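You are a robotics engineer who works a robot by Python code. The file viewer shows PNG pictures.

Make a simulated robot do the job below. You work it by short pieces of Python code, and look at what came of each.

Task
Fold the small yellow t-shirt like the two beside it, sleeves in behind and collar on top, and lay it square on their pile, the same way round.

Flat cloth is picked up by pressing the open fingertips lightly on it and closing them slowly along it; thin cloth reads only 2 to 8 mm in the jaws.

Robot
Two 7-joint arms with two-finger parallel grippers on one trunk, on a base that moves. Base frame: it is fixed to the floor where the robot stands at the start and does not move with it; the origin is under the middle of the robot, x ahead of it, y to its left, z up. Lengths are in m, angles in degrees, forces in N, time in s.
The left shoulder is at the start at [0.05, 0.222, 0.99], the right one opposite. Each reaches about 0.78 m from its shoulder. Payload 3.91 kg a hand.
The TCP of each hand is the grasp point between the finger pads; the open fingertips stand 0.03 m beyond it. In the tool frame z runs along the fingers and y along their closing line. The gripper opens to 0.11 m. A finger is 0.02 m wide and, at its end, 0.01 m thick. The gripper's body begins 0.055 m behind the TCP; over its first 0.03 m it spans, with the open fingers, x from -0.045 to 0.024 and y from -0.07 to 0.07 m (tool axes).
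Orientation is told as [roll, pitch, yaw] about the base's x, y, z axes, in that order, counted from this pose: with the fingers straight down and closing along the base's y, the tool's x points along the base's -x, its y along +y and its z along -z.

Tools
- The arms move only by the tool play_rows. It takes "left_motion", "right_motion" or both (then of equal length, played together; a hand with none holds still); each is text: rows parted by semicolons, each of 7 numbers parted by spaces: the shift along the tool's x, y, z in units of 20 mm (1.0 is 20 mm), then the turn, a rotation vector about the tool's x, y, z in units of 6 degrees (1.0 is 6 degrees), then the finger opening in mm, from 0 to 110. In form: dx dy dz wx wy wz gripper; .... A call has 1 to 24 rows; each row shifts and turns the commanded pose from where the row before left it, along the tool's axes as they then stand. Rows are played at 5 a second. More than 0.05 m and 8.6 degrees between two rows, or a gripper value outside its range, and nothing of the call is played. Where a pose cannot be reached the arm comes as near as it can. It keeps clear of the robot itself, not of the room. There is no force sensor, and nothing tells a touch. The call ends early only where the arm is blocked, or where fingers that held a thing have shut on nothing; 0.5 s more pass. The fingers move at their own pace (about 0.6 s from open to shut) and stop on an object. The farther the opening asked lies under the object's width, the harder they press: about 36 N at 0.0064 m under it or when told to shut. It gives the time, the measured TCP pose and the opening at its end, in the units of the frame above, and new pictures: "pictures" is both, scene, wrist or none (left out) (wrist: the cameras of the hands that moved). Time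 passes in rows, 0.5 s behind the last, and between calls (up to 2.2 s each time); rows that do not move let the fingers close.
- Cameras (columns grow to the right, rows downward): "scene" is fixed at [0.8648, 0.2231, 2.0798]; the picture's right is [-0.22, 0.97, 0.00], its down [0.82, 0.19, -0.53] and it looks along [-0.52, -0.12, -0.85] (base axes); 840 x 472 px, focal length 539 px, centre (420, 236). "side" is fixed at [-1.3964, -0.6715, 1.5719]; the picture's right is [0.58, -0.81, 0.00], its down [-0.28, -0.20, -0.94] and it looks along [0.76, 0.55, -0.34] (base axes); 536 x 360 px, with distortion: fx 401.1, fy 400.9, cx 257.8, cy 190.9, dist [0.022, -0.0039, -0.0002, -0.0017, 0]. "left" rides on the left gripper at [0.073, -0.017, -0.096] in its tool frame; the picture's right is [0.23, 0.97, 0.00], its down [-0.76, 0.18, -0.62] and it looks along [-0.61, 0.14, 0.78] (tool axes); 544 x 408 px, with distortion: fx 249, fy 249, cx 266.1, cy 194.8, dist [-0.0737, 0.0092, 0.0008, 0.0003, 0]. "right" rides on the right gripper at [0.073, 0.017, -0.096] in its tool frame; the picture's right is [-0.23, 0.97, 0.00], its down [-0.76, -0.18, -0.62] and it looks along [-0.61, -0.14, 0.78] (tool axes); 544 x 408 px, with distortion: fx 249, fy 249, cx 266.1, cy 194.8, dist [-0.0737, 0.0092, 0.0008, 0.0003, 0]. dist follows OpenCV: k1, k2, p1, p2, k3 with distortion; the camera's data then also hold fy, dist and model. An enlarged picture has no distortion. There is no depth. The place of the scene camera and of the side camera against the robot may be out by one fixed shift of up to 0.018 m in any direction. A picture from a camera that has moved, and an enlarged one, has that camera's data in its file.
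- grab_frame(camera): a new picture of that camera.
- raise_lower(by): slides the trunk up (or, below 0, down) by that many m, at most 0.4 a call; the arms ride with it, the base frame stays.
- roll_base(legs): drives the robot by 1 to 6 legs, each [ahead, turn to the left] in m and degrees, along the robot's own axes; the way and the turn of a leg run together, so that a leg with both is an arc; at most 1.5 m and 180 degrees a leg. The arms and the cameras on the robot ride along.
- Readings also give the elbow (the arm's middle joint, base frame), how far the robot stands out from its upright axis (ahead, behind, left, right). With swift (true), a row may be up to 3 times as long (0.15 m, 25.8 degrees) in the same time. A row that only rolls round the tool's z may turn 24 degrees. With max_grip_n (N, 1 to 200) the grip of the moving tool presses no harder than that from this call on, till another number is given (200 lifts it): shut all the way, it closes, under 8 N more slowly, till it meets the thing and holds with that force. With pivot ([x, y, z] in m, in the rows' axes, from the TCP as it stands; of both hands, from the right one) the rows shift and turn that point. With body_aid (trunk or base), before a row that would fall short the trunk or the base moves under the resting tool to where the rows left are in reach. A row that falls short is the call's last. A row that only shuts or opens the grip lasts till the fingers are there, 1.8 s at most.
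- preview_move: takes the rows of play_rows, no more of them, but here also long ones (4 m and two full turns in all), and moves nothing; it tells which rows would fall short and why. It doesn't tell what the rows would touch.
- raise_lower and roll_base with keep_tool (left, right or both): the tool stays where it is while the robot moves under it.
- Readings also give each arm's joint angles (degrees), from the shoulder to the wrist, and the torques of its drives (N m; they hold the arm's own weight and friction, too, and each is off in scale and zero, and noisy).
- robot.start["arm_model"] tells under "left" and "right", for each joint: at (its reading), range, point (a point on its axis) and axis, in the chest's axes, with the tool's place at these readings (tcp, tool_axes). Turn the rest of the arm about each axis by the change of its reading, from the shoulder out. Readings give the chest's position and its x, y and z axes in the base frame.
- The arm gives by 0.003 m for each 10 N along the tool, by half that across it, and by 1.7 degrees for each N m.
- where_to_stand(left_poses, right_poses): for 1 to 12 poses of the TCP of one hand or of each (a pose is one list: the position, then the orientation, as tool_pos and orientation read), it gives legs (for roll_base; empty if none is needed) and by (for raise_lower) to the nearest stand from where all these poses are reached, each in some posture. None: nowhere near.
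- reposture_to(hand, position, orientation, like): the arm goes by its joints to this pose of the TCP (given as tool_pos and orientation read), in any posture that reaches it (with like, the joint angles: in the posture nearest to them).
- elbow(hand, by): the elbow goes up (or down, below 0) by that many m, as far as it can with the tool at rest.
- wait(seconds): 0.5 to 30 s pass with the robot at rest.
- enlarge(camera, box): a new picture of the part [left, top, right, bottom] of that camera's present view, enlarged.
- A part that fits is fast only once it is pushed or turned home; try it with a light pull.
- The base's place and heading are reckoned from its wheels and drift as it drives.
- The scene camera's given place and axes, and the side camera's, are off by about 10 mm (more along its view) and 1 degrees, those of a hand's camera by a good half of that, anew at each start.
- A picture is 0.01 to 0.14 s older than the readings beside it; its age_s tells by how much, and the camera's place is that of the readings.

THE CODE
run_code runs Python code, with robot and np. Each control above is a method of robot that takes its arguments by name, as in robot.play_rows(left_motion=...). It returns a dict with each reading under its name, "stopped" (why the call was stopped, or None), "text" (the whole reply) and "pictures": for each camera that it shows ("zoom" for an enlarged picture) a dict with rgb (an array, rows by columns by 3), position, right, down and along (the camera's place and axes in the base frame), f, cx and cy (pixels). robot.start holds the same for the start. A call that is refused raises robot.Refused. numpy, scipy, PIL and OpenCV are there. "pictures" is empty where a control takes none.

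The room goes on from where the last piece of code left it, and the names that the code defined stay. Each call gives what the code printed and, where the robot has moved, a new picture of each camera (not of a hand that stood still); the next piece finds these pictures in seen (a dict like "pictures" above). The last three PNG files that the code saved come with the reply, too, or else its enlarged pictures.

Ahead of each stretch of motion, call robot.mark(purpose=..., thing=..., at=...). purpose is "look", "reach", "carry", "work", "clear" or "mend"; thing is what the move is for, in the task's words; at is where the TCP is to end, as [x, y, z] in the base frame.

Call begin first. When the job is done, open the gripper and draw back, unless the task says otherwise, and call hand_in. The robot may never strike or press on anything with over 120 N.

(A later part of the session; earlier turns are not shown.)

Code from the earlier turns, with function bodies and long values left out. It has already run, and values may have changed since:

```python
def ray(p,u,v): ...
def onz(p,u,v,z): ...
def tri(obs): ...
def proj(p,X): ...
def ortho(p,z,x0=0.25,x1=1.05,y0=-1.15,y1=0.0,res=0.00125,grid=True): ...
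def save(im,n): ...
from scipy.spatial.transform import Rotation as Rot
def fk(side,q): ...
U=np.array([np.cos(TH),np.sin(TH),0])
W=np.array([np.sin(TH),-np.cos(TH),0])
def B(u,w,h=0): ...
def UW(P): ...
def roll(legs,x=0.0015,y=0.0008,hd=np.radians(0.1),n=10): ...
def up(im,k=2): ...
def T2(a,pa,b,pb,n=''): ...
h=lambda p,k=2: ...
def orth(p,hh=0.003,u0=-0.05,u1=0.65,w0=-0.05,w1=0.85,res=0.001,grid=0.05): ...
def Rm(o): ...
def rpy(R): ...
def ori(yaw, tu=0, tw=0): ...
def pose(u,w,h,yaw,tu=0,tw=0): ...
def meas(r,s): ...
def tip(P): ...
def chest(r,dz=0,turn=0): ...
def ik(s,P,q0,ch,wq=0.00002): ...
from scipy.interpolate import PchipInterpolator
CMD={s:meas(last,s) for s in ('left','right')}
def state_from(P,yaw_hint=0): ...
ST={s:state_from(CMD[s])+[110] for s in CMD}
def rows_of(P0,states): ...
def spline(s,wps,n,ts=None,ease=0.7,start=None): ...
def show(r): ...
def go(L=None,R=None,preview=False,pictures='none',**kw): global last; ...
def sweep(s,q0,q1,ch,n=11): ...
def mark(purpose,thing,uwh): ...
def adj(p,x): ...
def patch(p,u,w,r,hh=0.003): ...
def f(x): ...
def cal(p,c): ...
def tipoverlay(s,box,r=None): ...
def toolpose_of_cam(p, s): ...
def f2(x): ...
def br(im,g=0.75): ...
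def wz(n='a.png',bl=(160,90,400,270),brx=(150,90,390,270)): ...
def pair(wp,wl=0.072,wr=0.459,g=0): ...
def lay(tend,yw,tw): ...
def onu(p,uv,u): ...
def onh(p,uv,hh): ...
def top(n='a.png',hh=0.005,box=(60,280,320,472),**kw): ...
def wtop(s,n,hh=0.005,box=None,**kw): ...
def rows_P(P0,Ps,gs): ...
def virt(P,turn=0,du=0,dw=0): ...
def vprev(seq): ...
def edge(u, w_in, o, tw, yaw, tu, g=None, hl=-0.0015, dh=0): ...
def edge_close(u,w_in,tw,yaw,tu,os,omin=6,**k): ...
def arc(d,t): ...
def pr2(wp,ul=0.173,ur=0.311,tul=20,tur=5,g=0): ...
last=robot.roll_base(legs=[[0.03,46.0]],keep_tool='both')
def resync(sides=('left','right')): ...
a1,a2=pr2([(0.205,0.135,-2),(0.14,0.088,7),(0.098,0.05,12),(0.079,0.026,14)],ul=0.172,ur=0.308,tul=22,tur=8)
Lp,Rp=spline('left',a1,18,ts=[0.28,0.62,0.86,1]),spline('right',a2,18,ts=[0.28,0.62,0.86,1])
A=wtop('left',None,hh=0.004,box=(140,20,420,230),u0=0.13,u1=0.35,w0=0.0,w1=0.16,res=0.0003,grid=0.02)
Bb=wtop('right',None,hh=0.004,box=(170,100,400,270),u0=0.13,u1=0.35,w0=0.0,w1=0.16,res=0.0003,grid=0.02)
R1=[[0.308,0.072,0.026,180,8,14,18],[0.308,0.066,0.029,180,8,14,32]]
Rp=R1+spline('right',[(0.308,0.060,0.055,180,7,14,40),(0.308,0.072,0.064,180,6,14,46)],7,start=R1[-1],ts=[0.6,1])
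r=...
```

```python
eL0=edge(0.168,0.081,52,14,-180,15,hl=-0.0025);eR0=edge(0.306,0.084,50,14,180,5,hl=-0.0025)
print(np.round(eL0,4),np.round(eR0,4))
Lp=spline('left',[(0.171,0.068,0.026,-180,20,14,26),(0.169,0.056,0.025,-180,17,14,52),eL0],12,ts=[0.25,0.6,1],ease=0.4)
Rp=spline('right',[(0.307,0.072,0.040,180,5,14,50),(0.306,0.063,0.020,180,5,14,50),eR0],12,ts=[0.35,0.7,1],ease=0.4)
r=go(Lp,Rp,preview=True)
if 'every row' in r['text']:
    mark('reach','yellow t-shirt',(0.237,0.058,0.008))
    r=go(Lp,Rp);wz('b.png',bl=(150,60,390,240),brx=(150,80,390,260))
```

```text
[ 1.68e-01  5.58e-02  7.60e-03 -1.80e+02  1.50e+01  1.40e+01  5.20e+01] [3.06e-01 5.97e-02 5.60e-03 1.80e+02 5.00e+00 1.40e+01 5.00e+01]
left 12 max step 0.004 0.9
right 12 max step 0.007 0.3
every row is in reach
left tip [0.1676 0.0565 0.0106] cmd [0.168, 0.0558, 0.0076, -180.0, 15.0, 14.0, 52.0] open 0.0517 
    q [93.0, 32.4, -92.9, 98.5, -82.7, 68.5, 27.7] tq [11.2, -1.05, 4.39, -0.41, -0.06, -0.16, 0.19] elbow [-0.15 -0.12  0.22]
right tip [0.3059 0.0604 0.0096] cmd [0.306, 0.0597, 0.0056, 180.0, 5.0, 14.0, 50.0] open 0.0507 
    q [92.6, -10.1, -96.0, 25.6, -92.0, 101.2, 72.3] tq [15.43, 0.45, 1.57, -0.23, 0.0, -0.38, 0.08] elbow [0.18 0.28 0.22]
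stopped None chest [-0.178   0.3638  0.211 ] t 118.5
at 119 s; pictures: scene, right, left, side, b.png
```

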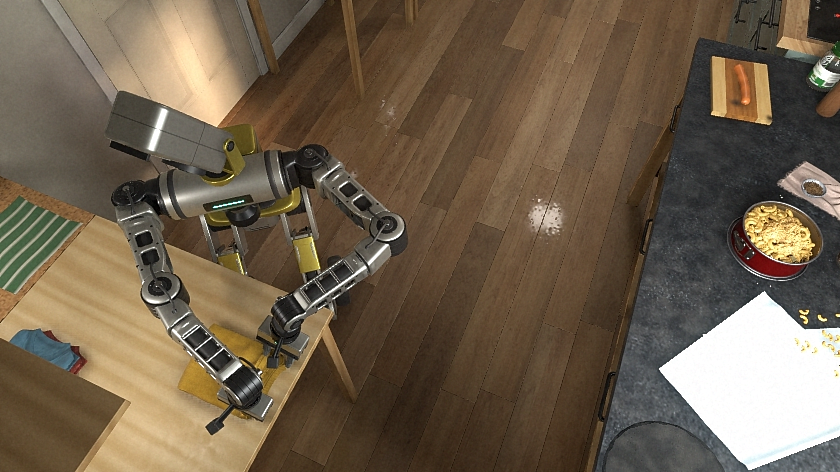

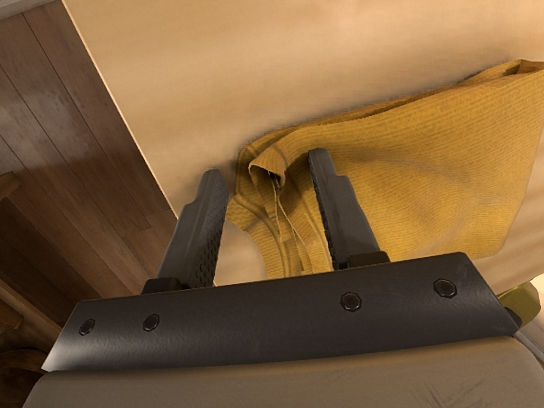

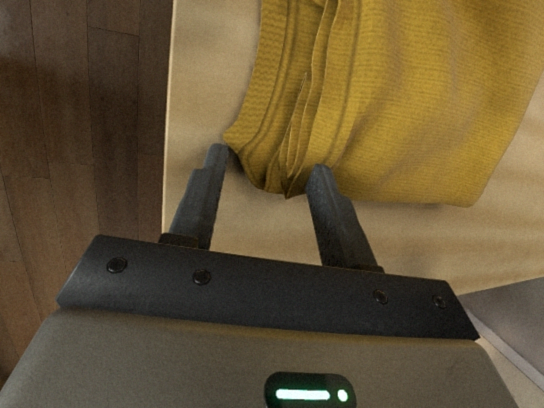

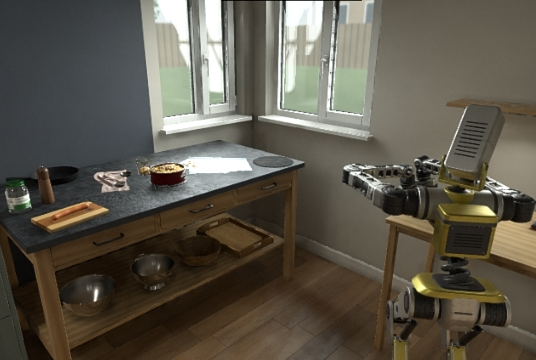

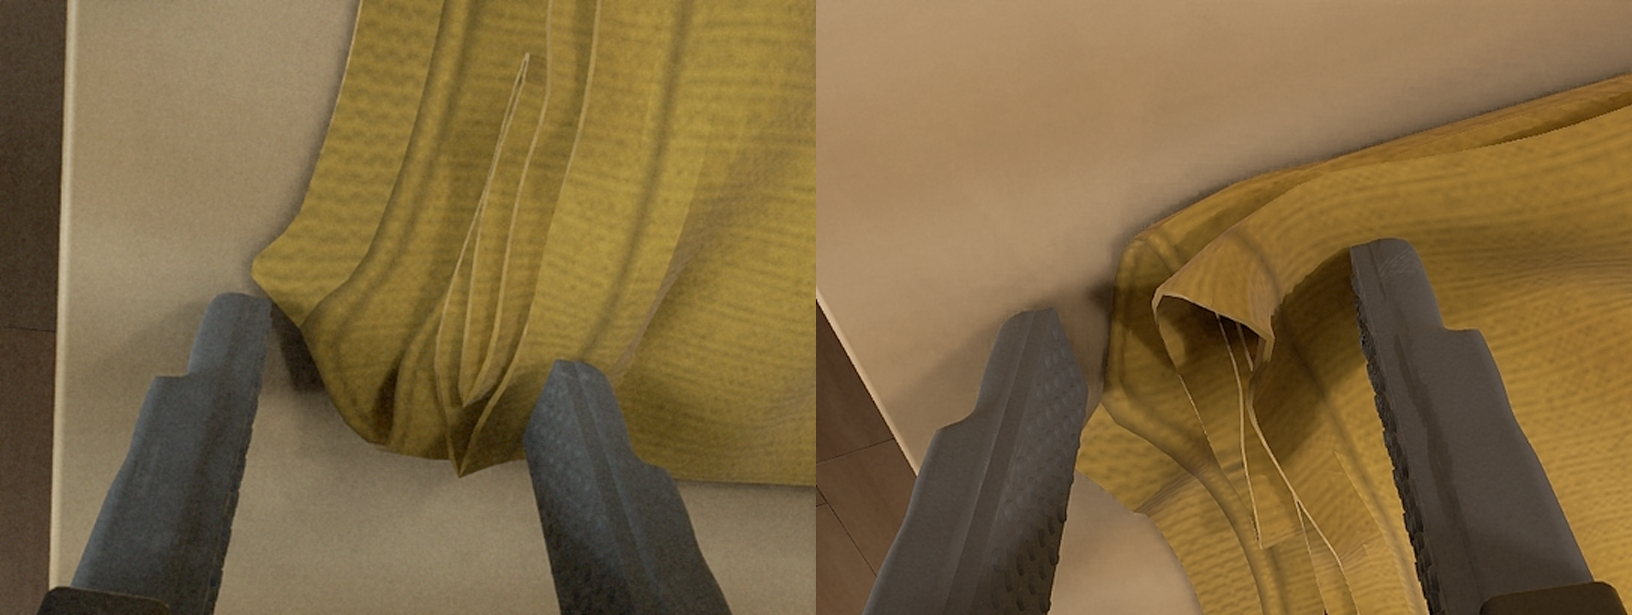

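```python
os_=[46,42,38,34,30,26,22,17,12,6,0,0]
Lp=edge_close(0.168,0.080,14,-180,15,os_,omin=8,hl=-0.002);Rp=edge_close(0.306,0.083,14,180,5,os_,omin=8,hl=-0.002)
mark('reach','yellow t-shirt',(0.237,0.078,0.004))
r=go(Lp,Rp);wz('b.png',bl=(170,70,370,220),brx=(170,90,370,240))
save(br(robot.enlarge(camera='scene',box=[205,335,305,425])['pictures']['zoom']['rgb']),'c.png')
```

```text
left tip [0.168  0.0763 0.0066] cmd [0.168, 0.0761, 0.0028, -180.0, 15.0, 14.0, 0.0] open 0.0068 
    q [93.1, 30.8, -94.2, 100.3, -83.8, 66.5, 31.0] tq [9.53, -1.7, 3.68, 0.18, 0.22, -0.13, 0.11] elbow [-0.14 -0.11  0.23]
right tip [0.3044 0.0783 0.0075] cmd [0.306, 0.0791, 0.001, 180.0, 5.0, 14.0, 0.0] open 0.007 
    q [92.7, -2.3, -95.7, 40.2, -91.6, 101.1, 78.9] tq [11.55, 0.95, 1.07, -0.68, -0.01, -0.1, 0.07] elbow [0.21 0.3  0.22]
stopped None chest [-0.1784  0.3636  0.2133] t 126.5
at 127 s; pictures: scene, right, left, side, b.png, c.png
```

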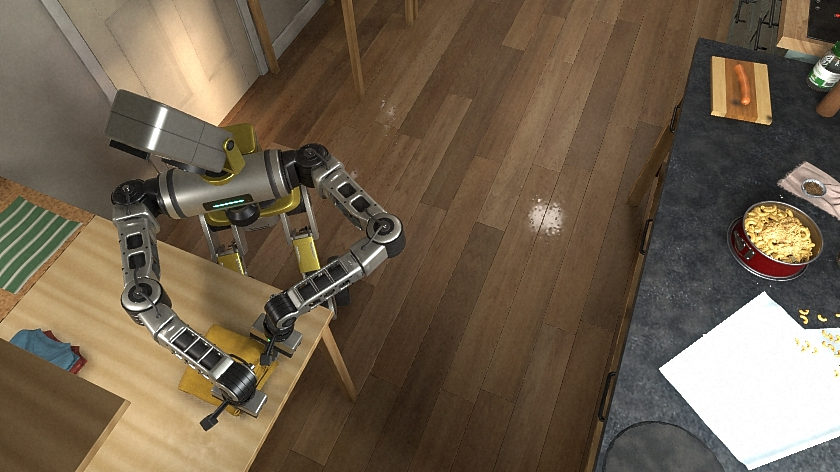

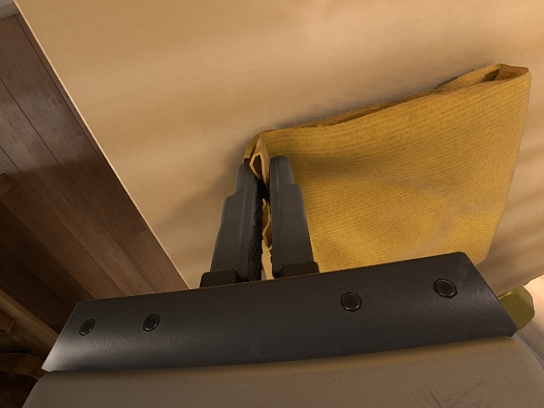

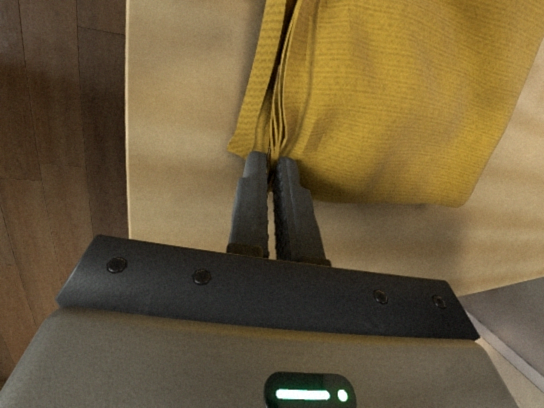

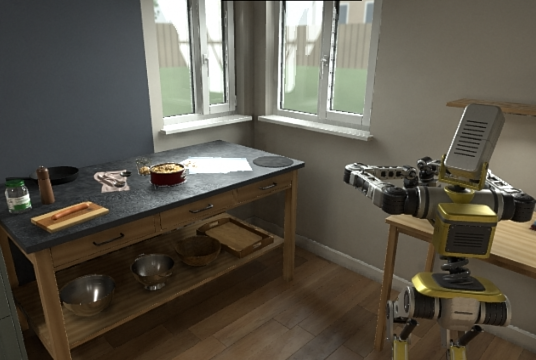

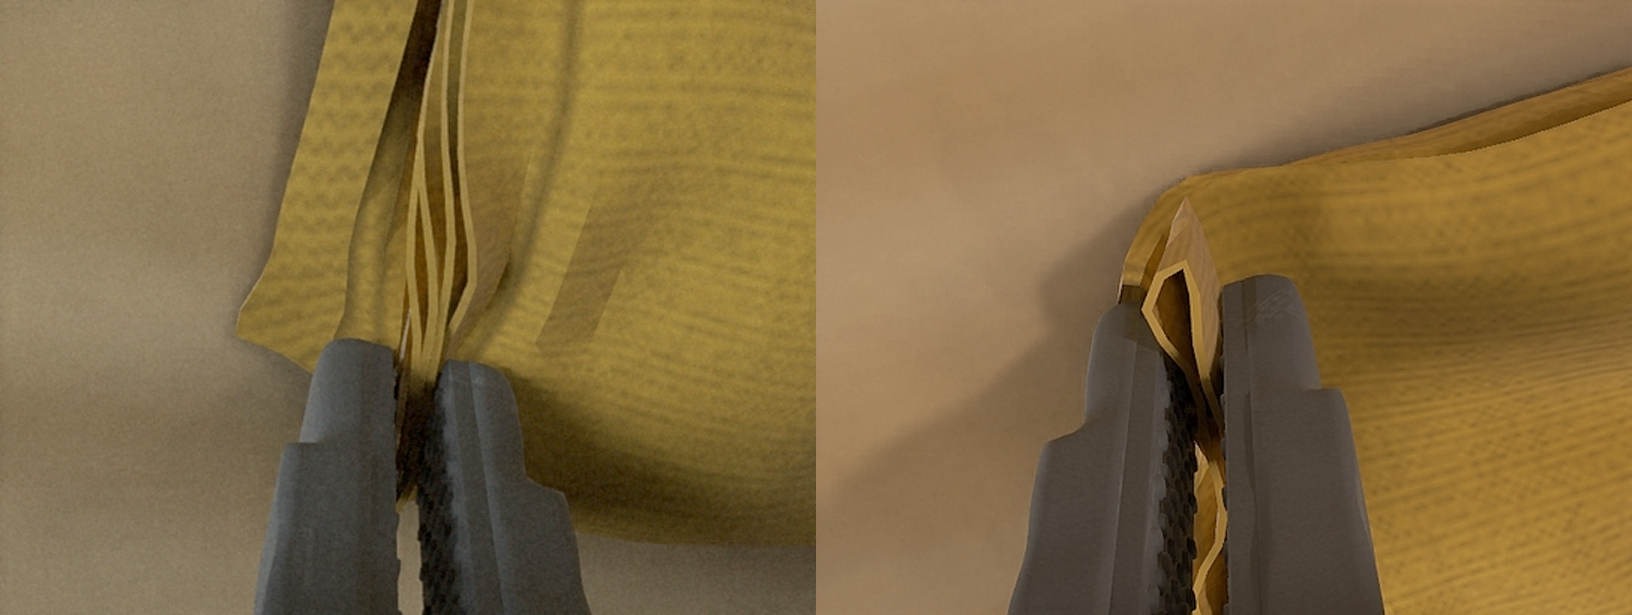

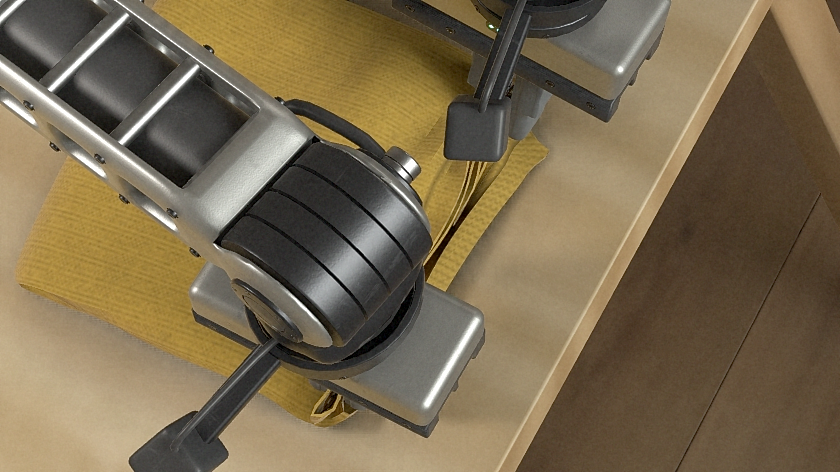

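```python
resync()
tipw=lambda P:P[0]+0.03*P[1][:,2]
G0={s:CMD[s] for s in CMD};C0=(tipw(G0['left'])+tipw(G0['right']))/2
print(UW(C0),np.linalg.norm(tipw(G0['left'])-tipw(G0['right'])))
def pairpose(u,w,hh,phi,tau):
    # tau: lean of the fingers toward the collar side (start: -14)
    R=Rot.from_euler('z',phi,degrees=True).as_matrix()@Rot.from_rotvec(U*np.radians(tau+14)).as_matrix()
    return {s:(B(u,w,hh)+R@(G0[s][0]-C0),R@G0[s][1]) for s in G0}
pp=pairpose(0.5,0.6,0.2,-90,60);print({s:(tip(pp[s]).round(3),np.round([pp[s][1][:,2]@U,pp[s][1][:,2]@W,pp[s][1][2,2]],2)) for s in pp})
def pvprev(seq):
    a={}
    for s in ('left','right'):
        a[s+'_motion']=rows_P(CMD[s],[virt(pairpose(*x[0])[s],*x[1]) for x in seq],[0]*len(seq))
    return robot.preview_move(**a)['text']
for turn in (-46,-52,-58):
    seq=[((0.236,0.10,0.07,0,-14),(0,)),((0.236,0.17,0.16,0,-8),(0,)),((0.23,0.24,0.235,-8,0),(0,)),((0.22,0.26,0.245,-25,10),(0,)),
         ((0.36,0.60,0.245,-88,45),(turn,)),((0.46,0.60,0.24,-90,62),(turn,)),((0.545,0.60,0.23,-90,72),(turn,)),((0.50,0.60,0.19,-90,62),(turn,)),((0.43,0.60,0.13,-90,50),(turn,)),((0.372,0.60,0.055,-90,42),(turn,)),((0.32,0.60,0.10,-90,42),(turn,))]
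    print(turn,pvprev(seq))
```

```text
[0.23622494 0.07729109 0.00703539] 0.13640227538580518
{'left': (array([0.501, 0.532, 0.201]), array([ 0.83,  0.26, -0.49])), 'right': (array([0.499, 0.668, 0.199]), array([ 0.86,  0.09, -0.5 ]))}
-46 every row is in reach
-52 every row is in reach
-58 every row is in reach
at 127 s; pictures: scene, side
```

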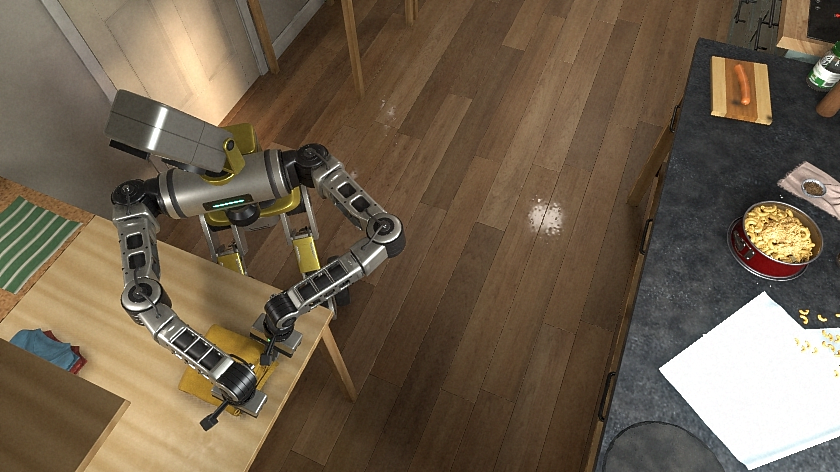

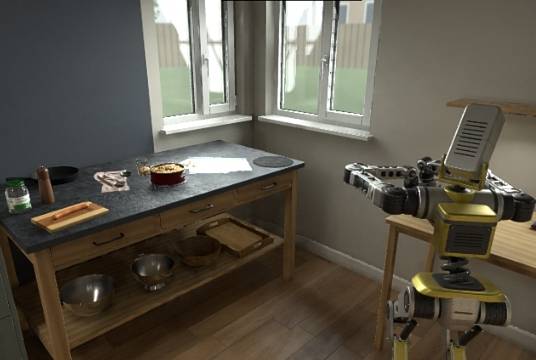

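```python
CMD['left']=pose(*Lp[-1][:6]);CMD['right']=pose(*Rp[-1][:6])
PS=[*UW(C0),0,-14]
def pgo(wps,n,ts=None,ease=0.7,g=None,do=True,purpose='carry',thing='folded yellow t-shirt'):
    global last,PS
    A=np.array([PS]+[list(w) for w in wps],float);ts=np.linspace(0,1,len(A)) if ts is None else np.array([0]+list(ts),float)
    x=np.arange(1,n+1)/n;x=ease*(3*x**2-2*x**3)+(1-ease)*x;S_=PchipInterpolator(ts,A)(x*ts[-1])
    Ps=[pairpose(*s) for s in S_];g=[0]*n if g is None else g
    a={s+'_motion':rows_P(CMD[s],[p[s] for p in Ps],g) for s in CMD}
    t=robot.preview_move(**a)['text'];print(t)
    if do and 'every row' in t:
        mark(purpose,thing,S_[-1][:3])
        last=robot.play_rows(pictures='none',**a);PS=list(S_[-1])
        for s in CMD: CMD[s]=Ps[-1][s];ST[s]=[*tip(CMD[s]),0,0,0,g[-1]]
        show(last)
pgo([(0.236,0.092,0.06,0,-14),(0.236,0.16,0.155,0,-9),(0.23,0.235,0.222,-6,0),(0.22,0.26,0.25,-25,10)],24,ts=[0.2,0.48,0.75,1],ease=0.6)
z=top();wz('b.png',bl=(120,10,440,250),brx=(110,30,430,270))
```

```text
every row is in reach
left tip [0.1584 0.2306 0.2502] cmd [0.1587, 0.2302, 0.25, 0.0, 0.0, 0.0, 0.0] open 0.0063 
    q [124.7, 2.3, -77.1, 88.3, -70.8, 94.4, 25.9] tq [9.31, 3.07, 5.29, -3.59, -0.36, -0.27, 0.09] elbow [-0.08  0.01  0.38]
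right tip [0.2807 0.2898 0.2499] cmd [0.2813, 0.2898, 0.25, 0.0, 0.0, 0.0, 0.0] open 0.0051 
    q [137.5, 48.0, -101.3, 100.3, -63.6, 101.6, 115.7] tq [11.36, -3.09, 4.15, -3.88, -0.14, -0.04, 0.09] elbow [0.24 0.59 0.36]
stopped None chest [-0.1773  0.3631  0.2107] t 131.8
at 133 s; pictures: scene, right, left, side, a.png, b.png
```

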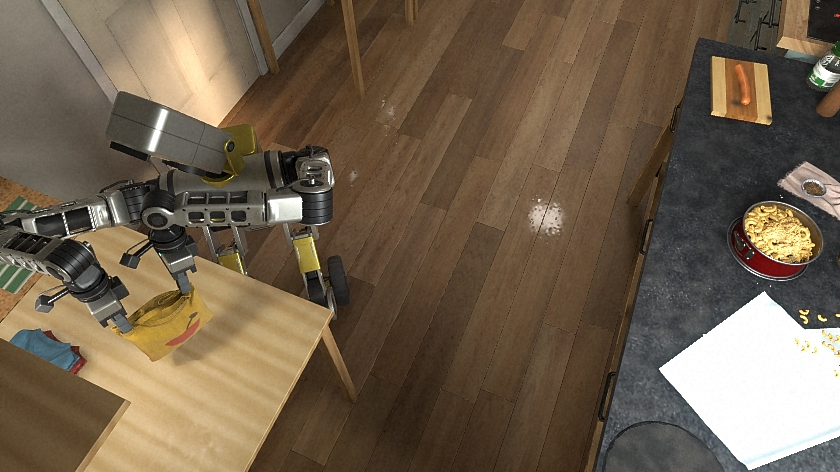

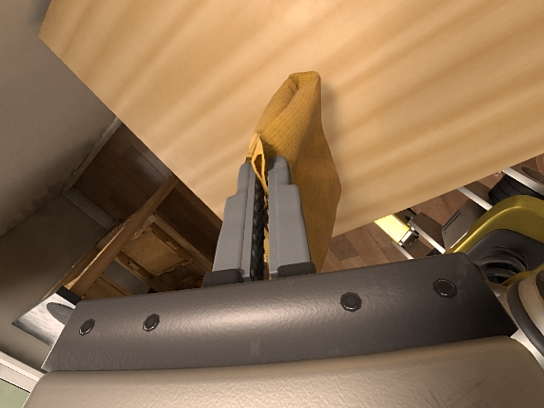

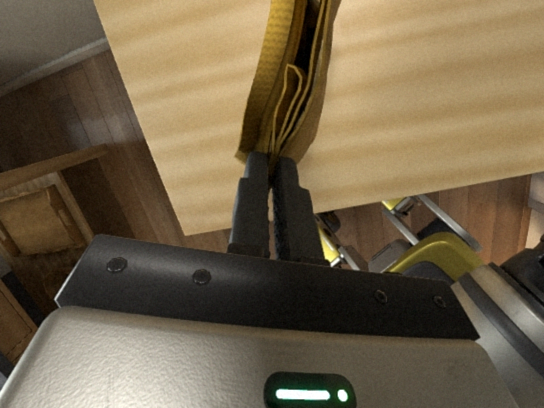

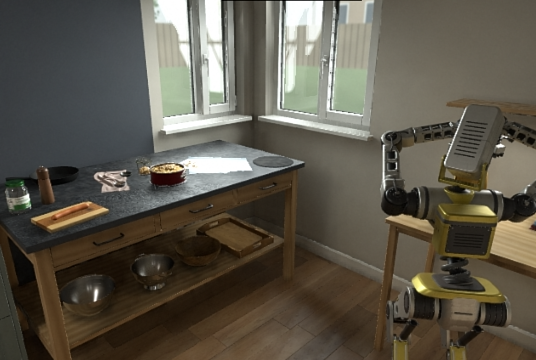

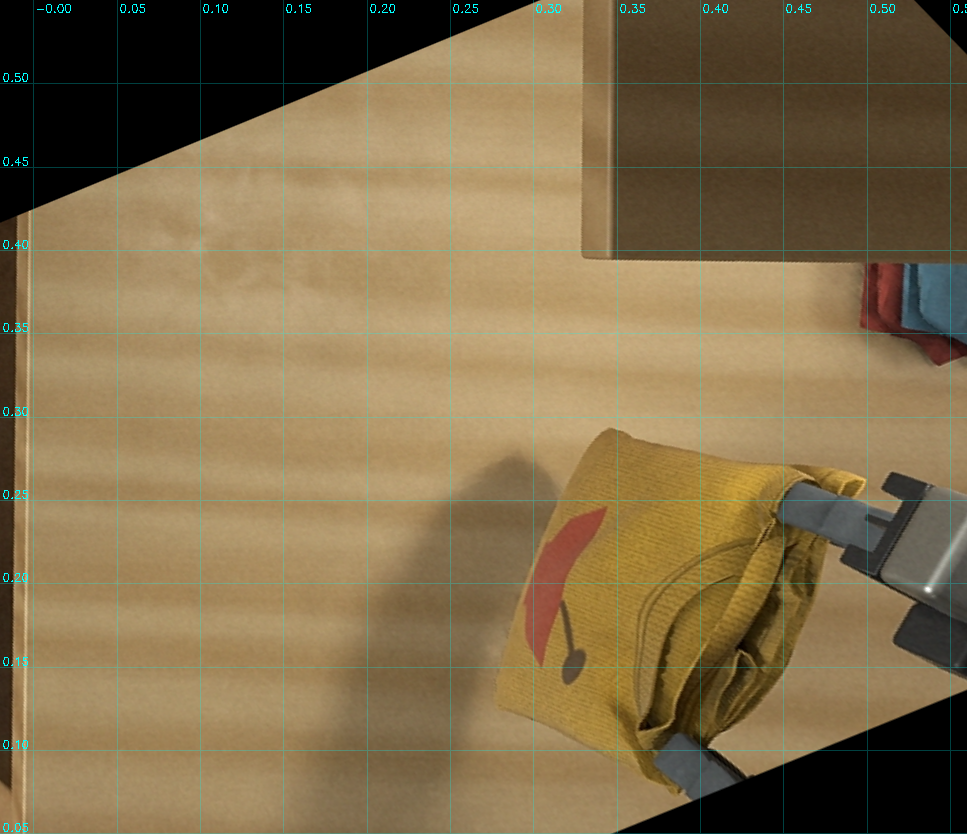

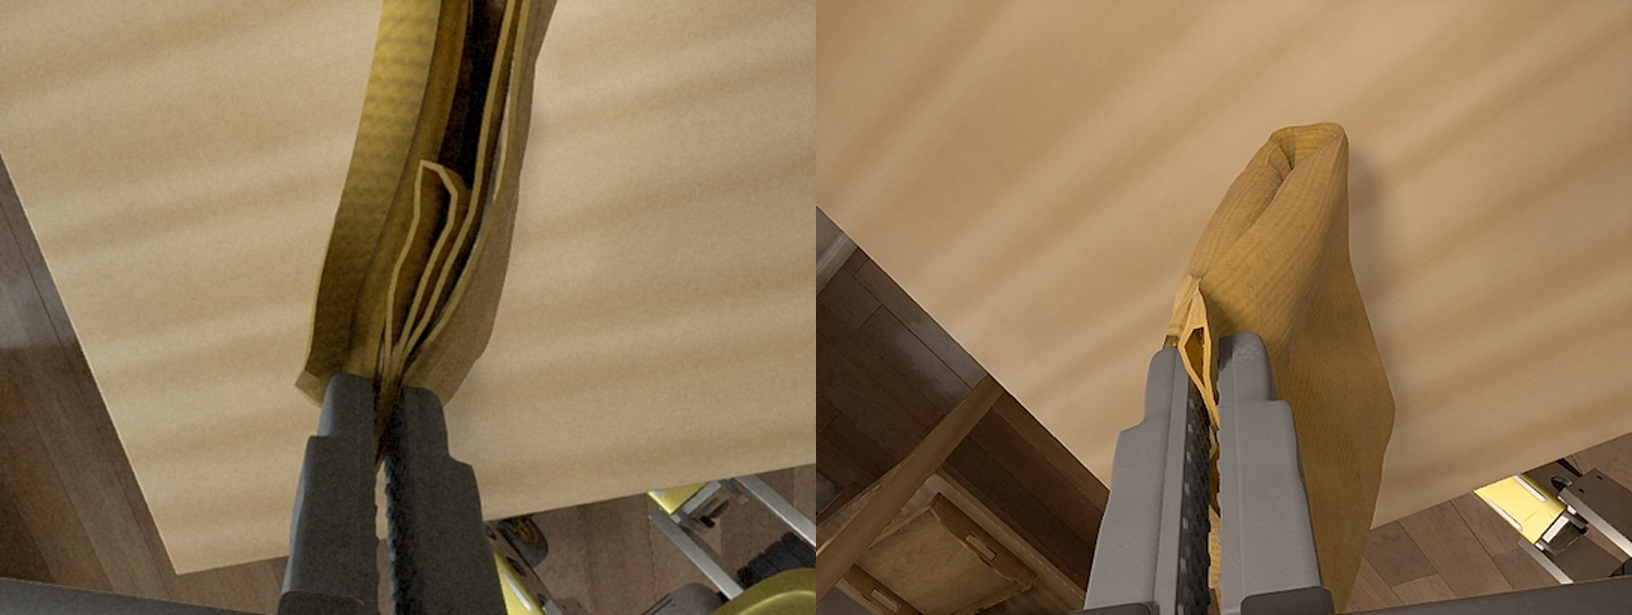

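```python
print(last['time'],np.round(PS,3),last['left_opening'],last['right_opening'])
mark('carry','folded yellow t-shirt',(0.148,0.613,0.25))
h0=last['robot x, y, heading'][2]
last=robot.roll_base(legs=[[0.0,-52.0]])
for s in CMD: CMD[s]=meas(last,s);ST[s]=[*tip(CMD[s]),0,0,0,0]
Cn=UW((tipw(CMD['left'])+tipw(CMD['right']))/2);PS=[*Cn,PS[3]+last['robot x, y, heading'][2]-h0,PS[4]]
pp=pairpose(*PS);print(np.round(PS,3),[(np.linalg.norm(pp[s][0]-CMD[s][0]).round(4),np.degrees(Rot.from_matrix(pp[s][1].T@CMD[s][1]).magnitude()).round(2)) for s in CMD])
show(last);print(last['robot x, y, heading'])
```

```text
131.8 [  0.22   0.26   0.25 -25.    10.  ] 0.0063 0.0051
[  0.146   0.615   0.25  -77.6    10.   ] [(np.float64(0.0005), np.float64(0.1)), (np.float64(0.0005), np.float64(0.14))]
left tip [0.1322 0.5489 0.2496] cmd [0.1322, 0.5489, 0.2496, 0.0, 0.0, 0.0, 0.0] open 0.0063 
    q [124.7, 2.4, -77.2, 88.4, -70.9, 94.4, 26.0] tq [9.3, 3.2, 5.06, -3.28, -0.25, -0.21, 0.12] elbow [0.16 0.23 0.38]
right tip [0.1592 0.6817 0.2502] cmd [0.1592, 0.6817, 0.2502, 0.0, 0.0, 0.0, 0.0] open 0.0051 
    q [137.4, 48.3, -101.2, 100.4, -63.5, 101.5, 116.0] tq [10.86, -2.93, 4.11, -4.12, -0.16, -0.11, 0.12] elbow [-0.1   0.83  0.36]
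stopped None chest [-0.1772  0.3632  0.2107] t 135.8
[0.159, -0.4809, -24.9]
at 136 s; pictures: scene, right, left, side
```

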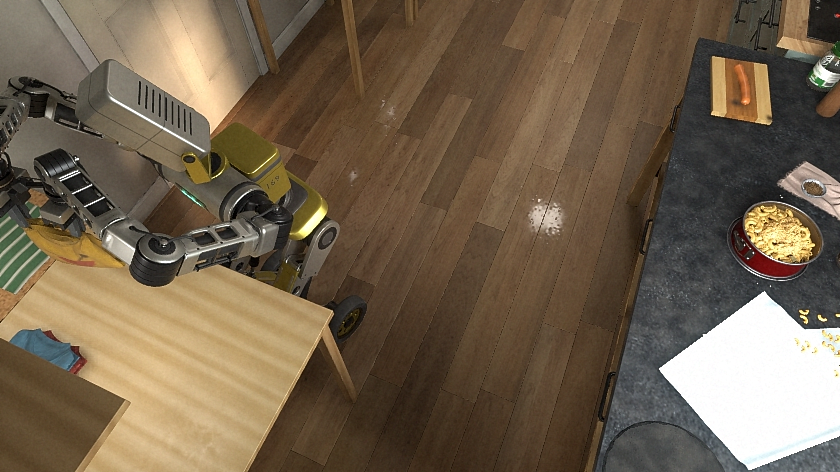

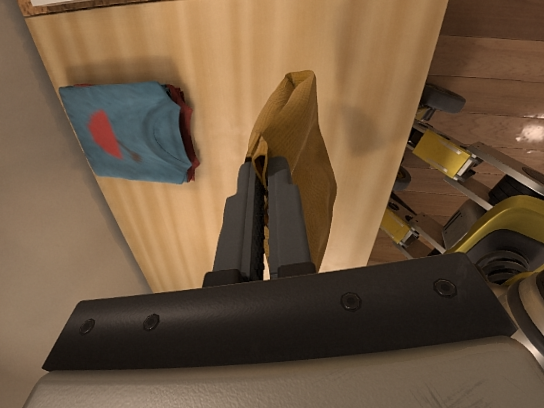

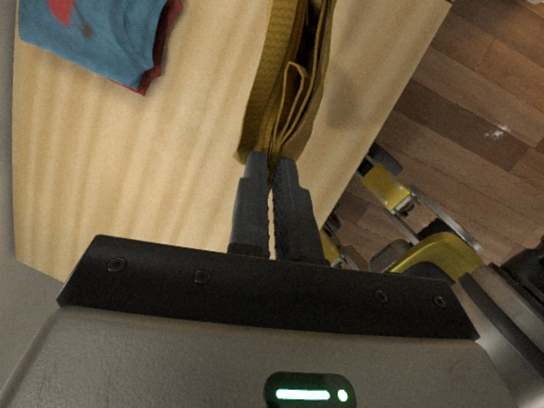

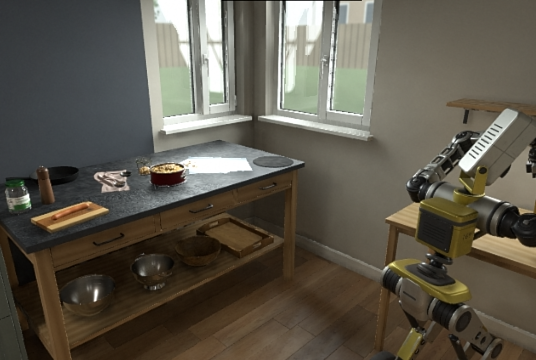

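```python
A=wtop('right',None,hh=0.033,box=(30,50,230,210),u0=0.28,u1=0.62,w0=0.45,w1=0.76,res=0.0005,grid=0.02)
Bb=wtop('left',None,hh=0.033,box=(0,0,200,130),u0=0.28,u1=0.62,w0=0.45,w1=0.76,res=0.0005,grid=0.02)
save(np.hstack([A,Bb]),'a.png')
cr=cal(seen['right'],'right')
# bottom corner of the hanging shirt: on the vertical plane 0.086 m to the right of the pair's middle
ax=(tipw(CMD['right'])-tipw(CMD['left']));ax/=np.linalg.norm(ax);Cw=(tipw(CMD['right'])+tipw(CMD['left']))/2
for uv in [(292,72),(315,72)]:
    o,d=ray(cr,*uv)
    print([UW(o+d*((k-(o-Cw)@ax)/(d@ax))).round(3) for k in (0.08,0.086,0.092)])
save(br(robot.enlarge(camera='scene',box=[0,190,160,290])['pictures']['zoom']['rgb']),'b.png')
```

```text
[array([ 0.17 ,  0.693, -0.013]), array([0.167, 0.7  , 0.027]), array([0.163, 0.707, 0.068])]
[array([0.138, 0.7  , 0.024]), array([0.137, 0.706, 0.06 ]), array([0.137, 0.712, 0.097])]
at 136 s; pictures: a.png, b.png
```

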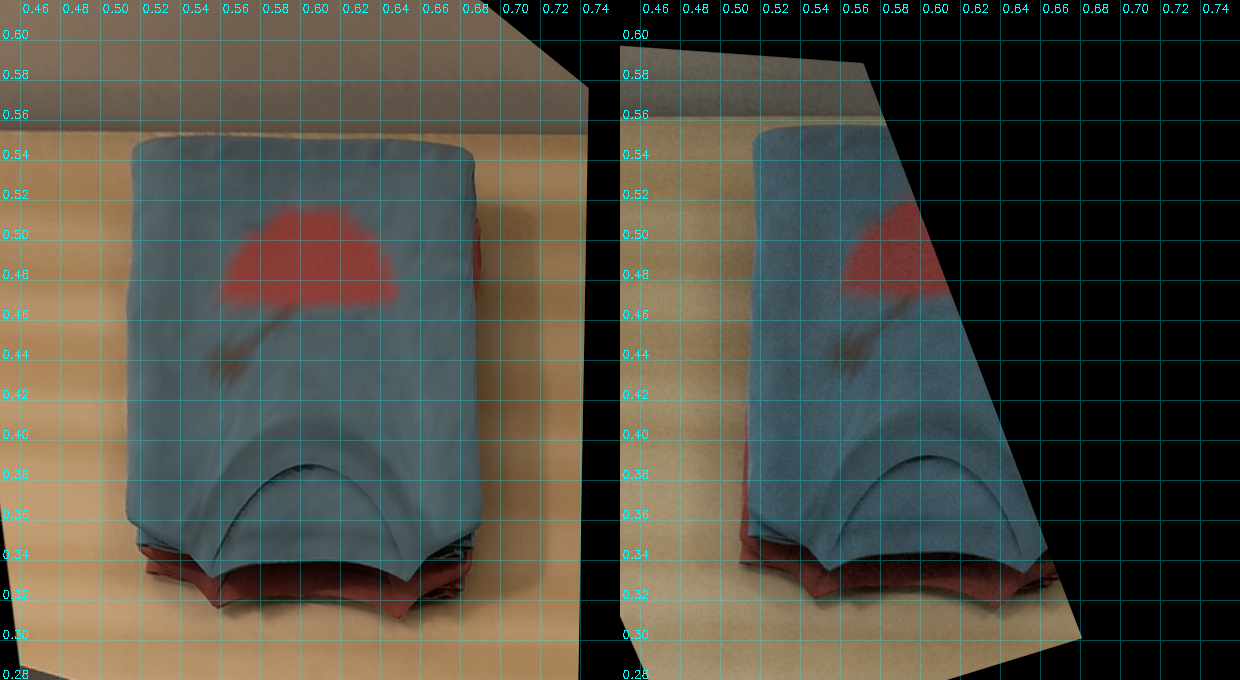

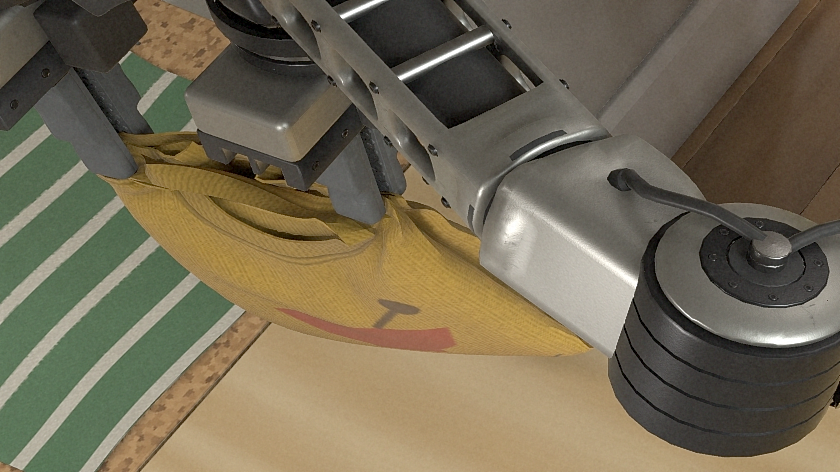

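```python
pgo([(0.28,0.603,0.258,-87,34),(0.42,0.599,0.255,-90,54),(0.535,0.599,0.24,-90,64)],24,ts=[0.33,0.68,1],ease=0.9)
wz('b.png',bl=(0,0,544,408),brx=(0,0,544,408))
```

```text
every row is in reach
left tip [0.5354 0.5313 0.2405] cmd [0.5357, 0.5308, 0.2409, 0.0, 0.0, 0.0, 0.0] open 0.0063 
    q [109.7, 6.2, -100.5, 56.5, -123.8, 54.9, -20.4] tq [14.83, 1.37, 4.58, -3.26, -0.77, -0.57, 0.07] elbow [0.2  0.22 0.31]
right tip [0.5346 0.6682 0.2395] cmd [0.5343, 0.6672, 0.2391, 0.0, 0.0, 0.0, 0.0] open 0.0051 
    q [109.6, 16.3, -103.8, 52.3, -106.9, 39.7, 129.8] tq [21.0, 0.23, 4.01, -2.46, -0.4, -0.8, 0.11] elbow [0.06 0.73 0.3 ]
stopped None chest [-0.1772  0.3632  0.2105] t 141.4
at 142 s; pictures: scene, right, left, side, b.png
```

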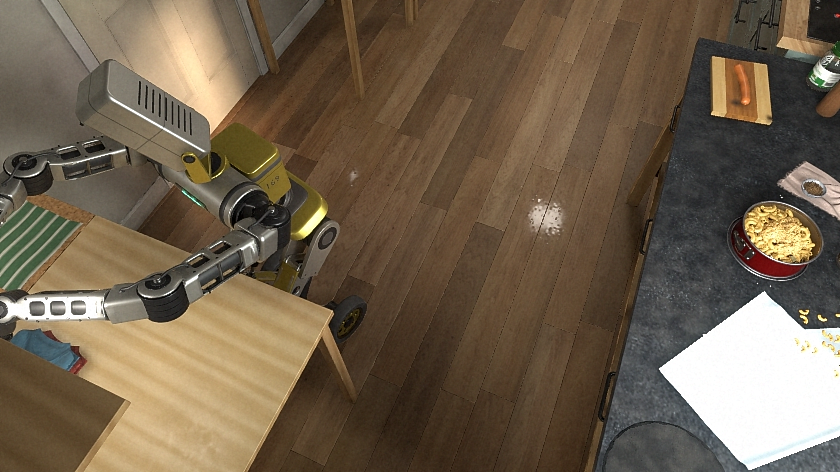

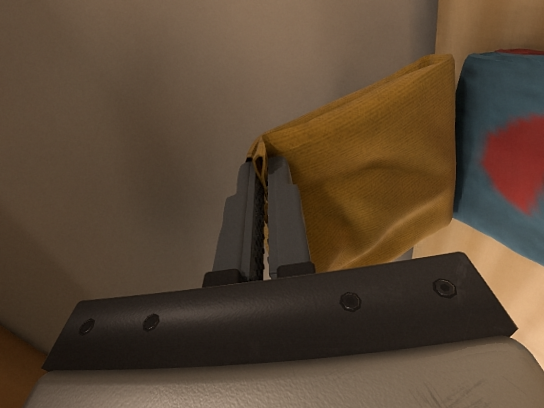

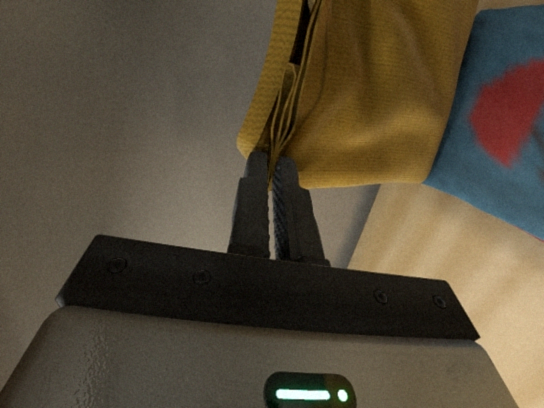

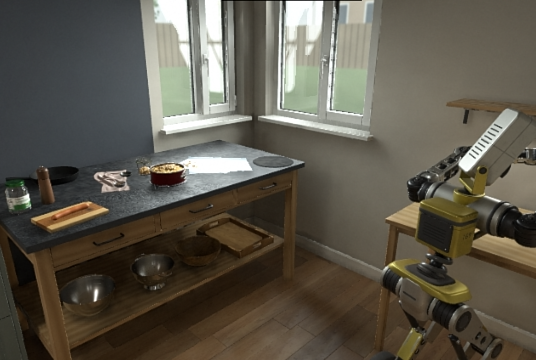

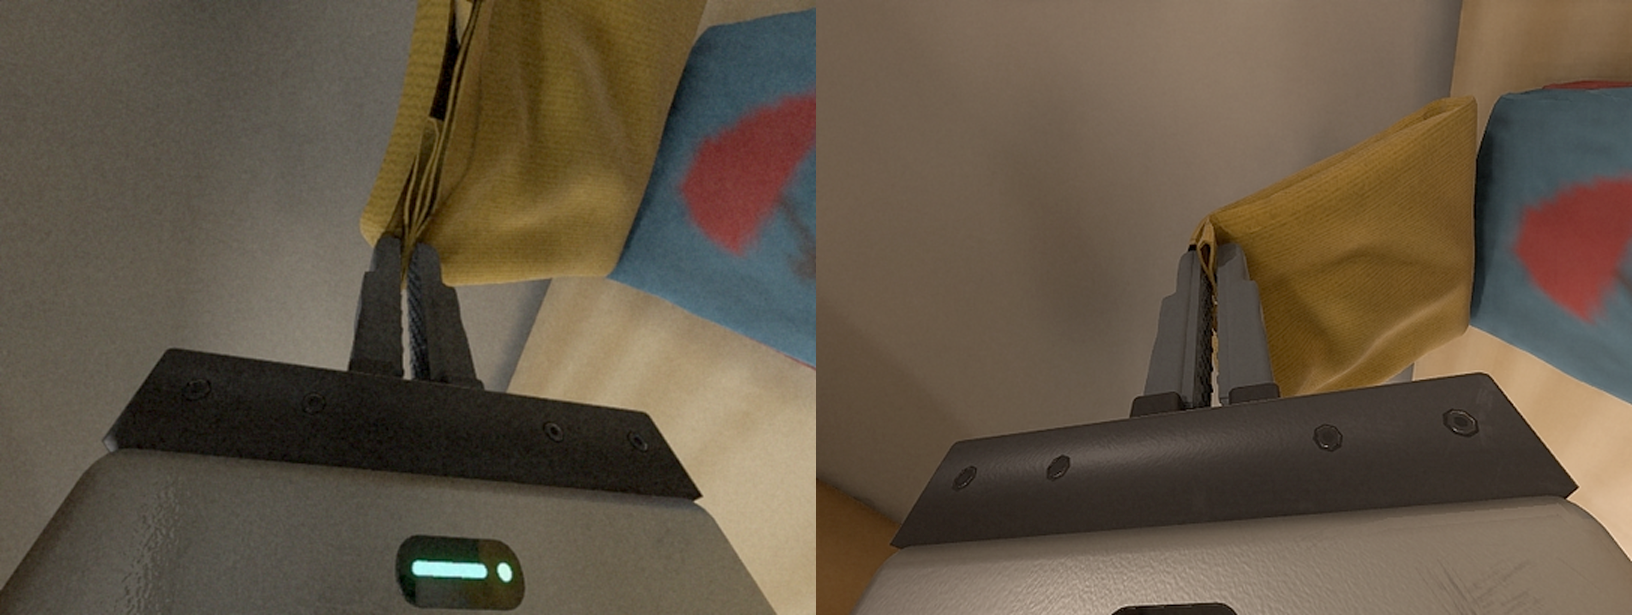

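```python
cl=cal(seen['left'],'left');cr=cal(seen['right'],'right')
T2(cl,(422,183),cr,(451,222),'left bottom corner')
def onw(p,uv,w):
    o,d=ray(p,*uv);t=(w-UW(o)[1])/(d@W);return UW(o+t*d)
for w in (0.68,0.686,0.692): print('right bottom',onw(cr,(453,55),w).round(3),onw(cr,(430,56),w).round(3))
print('pile far corners',onh(cr,(468,54),0.033).round(3),onh(cr,(454,217),0.033).round(3),onh(cl,(426,182),0.033).round(3),onh(cl,(480,11),0.033).round(3))
```

```text
left bottom corner [0.533 0.517 0.046] [0.002, 0.002]
right bottom [0.58  0.68  0.005] [0.602 0.68  0.009]
right bottom [0.562 0.686 0.034] [0.582 0.686 0.038]
right bottom [0.544 0.692 0.064] [0.561 0.692 0.067]
pile far corners [0.55  0.686 0.033] [0.536 0.514 0.033] [0.537 0.517 0.033] [0.551 0.686 0.033]
at 142 s; pictures: none, as the robot has not moved
```

```python
pgo([(0.525,0.599,0.224,-90,64),(0.483,0.599,0.182,-90,62),(0.435,0.599,0.132,-90,60),(0.398,0.599,0.09,-90,58),(0.382,0.599,0.068,-90,57)],22,ts=np.cumsum([0.02,0.06,0.07,0.056,0.027]),ease=0.5)
wz('b.png',bl=(100,0,460,270),brx=(80,20,440,290))
save(br(robot.enlarge(camera='scene',box=[0,290,140,390])['pictures']['zoom']['rgb']),'c.png')
```

```text
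every row is in reach
left tip [0.3821 0.5312 0.0686] cmd [0.3828, 0.5308, 0.0688, 0.0, 0.0, 0.0, 0.0] open 0.0063 
    q [101.7, 11.9, -108.3, 97.3, -141.1, 72.1, 17.0] tq [13.05, 0.17, 5.87, -1.78, -0.74, -0.04, 0.08] elbow [0.22 0.2  0.27]
right tip [0.3813 0.6677 0.0676] cmd [0.3812, 0.6672, 0.0672, 0.0, 0.0, 0.0, 0.0] open 0.0051 
    q [92.1, 44.1, -97.5, 104.6, -143.7, 54.5, 159.6] tq [16.23, 0.5, 5.59, -0.26, -0.4, -0.36, -0.02] elbow [-0.02  0.84  0.22]
stopped None chest [-0.1772  0.3632  0.2125] t 147.0
at 148 s; pictures: scene, right, left, side, b.png, c.png
```

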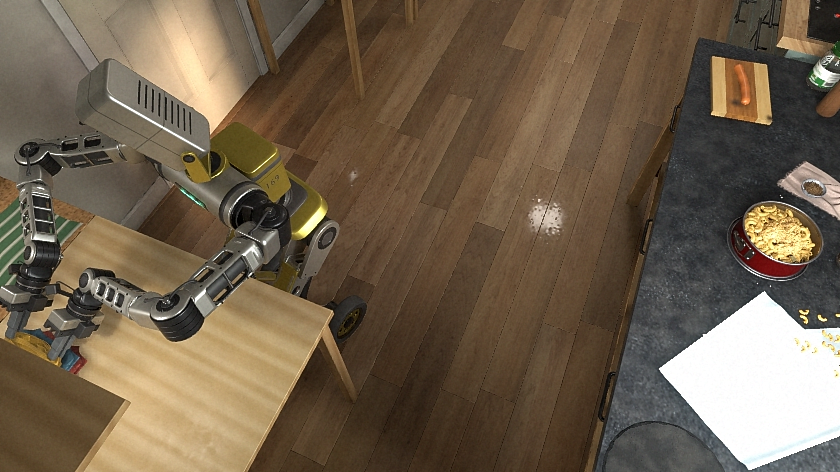

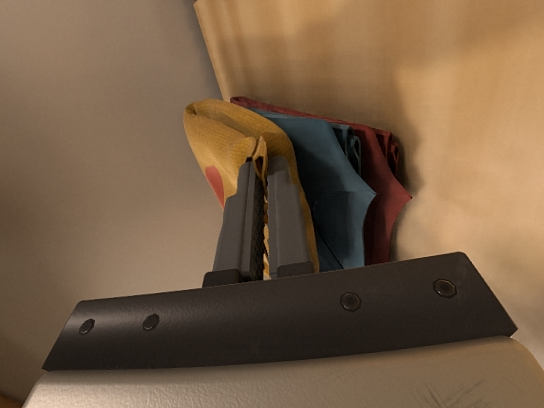

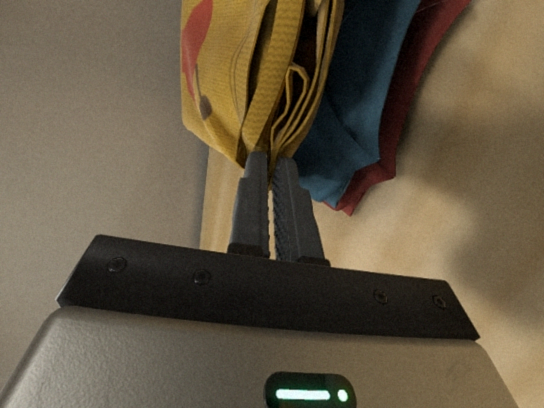

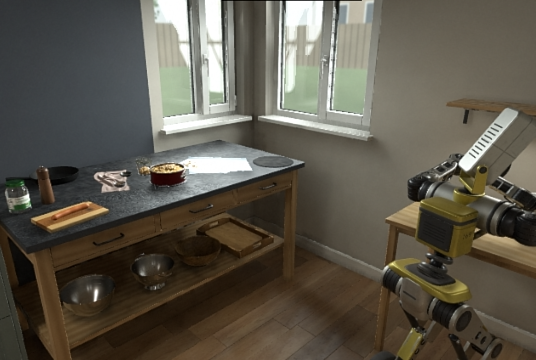

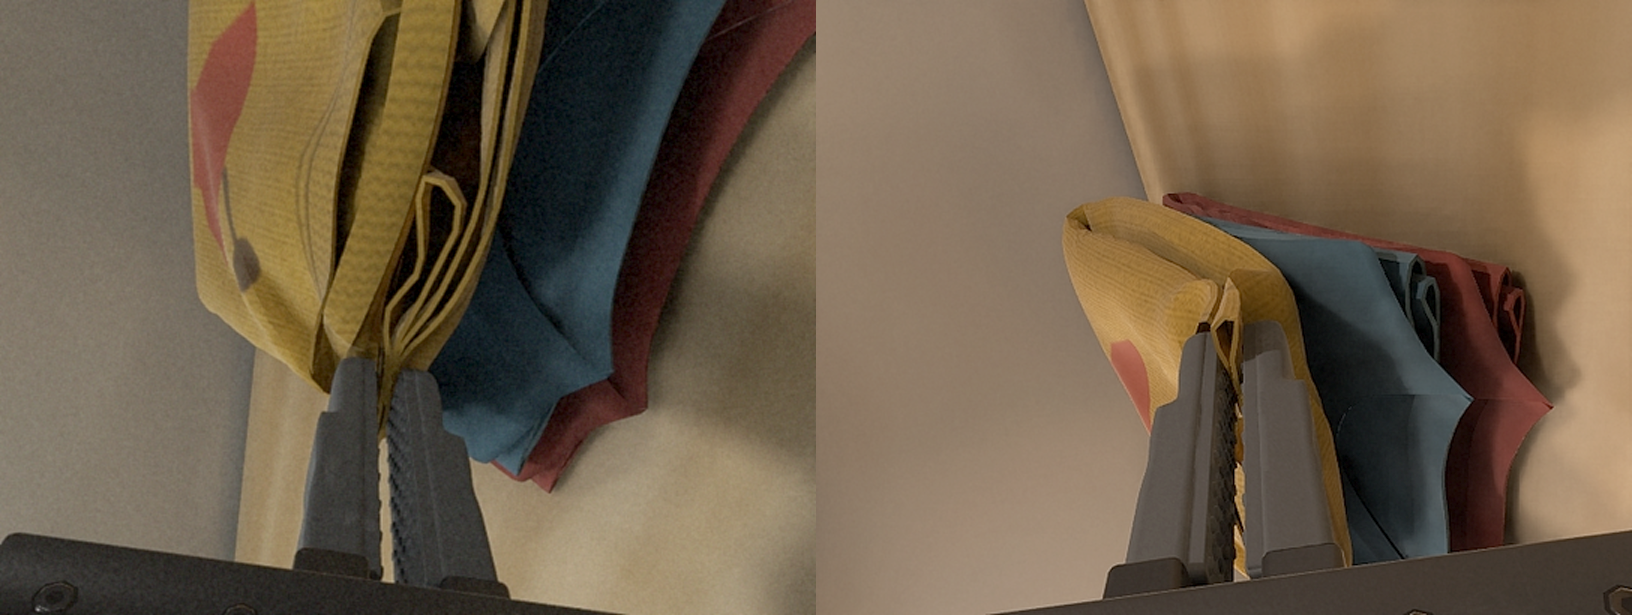

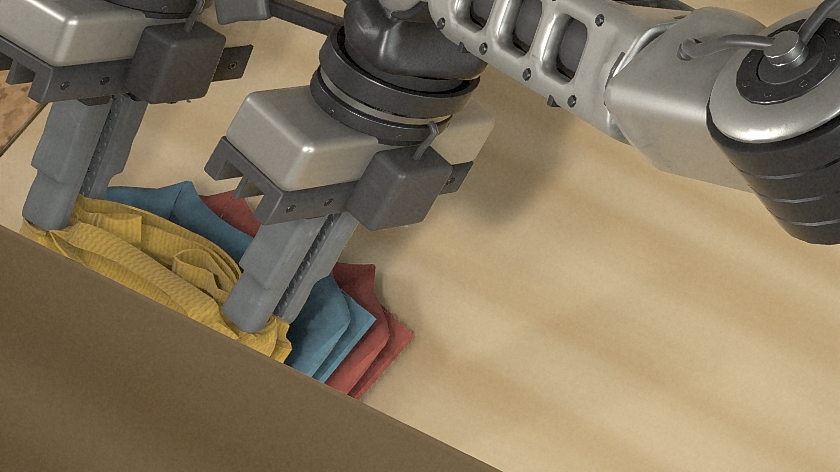

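```python
print(last['time'],np.round(PS,3))
zr_=cal(robot.enlarge(camera='right',box=[170,80,330,200])['pictures']['zoom'],'right');save(br(up(zr_['rgb'])),'a.png')
zl_=cal(robot.enlarge(camera='left',box=[150,0,390,180])['pictures']['zoom'],'left');save(br(up(zl_['rgb'])),'b.png')
cl=cal(robot.grab_frame(camera='left')['pictures']['left'],'left');cr=cal(robot.grab_frame(camera='right')['pictures']['right'],'right')
for hh in (0.045,0.055,0.065): print(hh,'right far',onh(cr,(186,110),hh).round(3),onh(cr,(208,100),hh).round(3),'left far',onh(cl,(183,125),hh).round(3))
for w in (0.68,0.69): print(w,onw(cr,(186,110),w).round(3),onw(cr,(208,100),w).round(3))
for w in (0.505,0.515): print(w,onw(cl,(183,125),w).round(3))
print('pile corners in right',proj(cr,[B(0.548,0.687,0.033),B(0.548,0.687,0.018),B(0.535,0.68,0.008),B(0.36,0.69,0.033)]).round(0),'left',proj(cl,[B(0.55,0.516,0.033),B(0.36,0.514,0.033)]).round(0))
```

```text
147.0 [ 3.82e-01  5.99e-01  6.80e-02 -9.00e+01  5.70e+01]
0.045 right far [0.636 0.673 0.045] [0.519 0.695 0.045] left far [0.596 0.515 0.045]
0.055 right far [0.588 0.682 0.055] [0.486 0.7   0.055] left far [0.57  0.52  0.055]
0.065 right far [0.54  0.69  0.065] [0.453 0.705 0.065] left far [0.544 0.525 0.065]
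0.68 [0.597 0.68  0.053] [0.609 0.68  0.018]
0.69 [0.537 0.69  0.066] [0.547 0.69  0.036]
0.505 [0.649 0.505 0.025]
0.515 [0.595 0.515 0.045]
pile corners in right [[211. 102.]
 [223.  97.]
 [237. 101.]
 [334. 120.]] left [[207. 133.]
 [330. 204.]]
at 152 s; pictures: a.png, b.png
```

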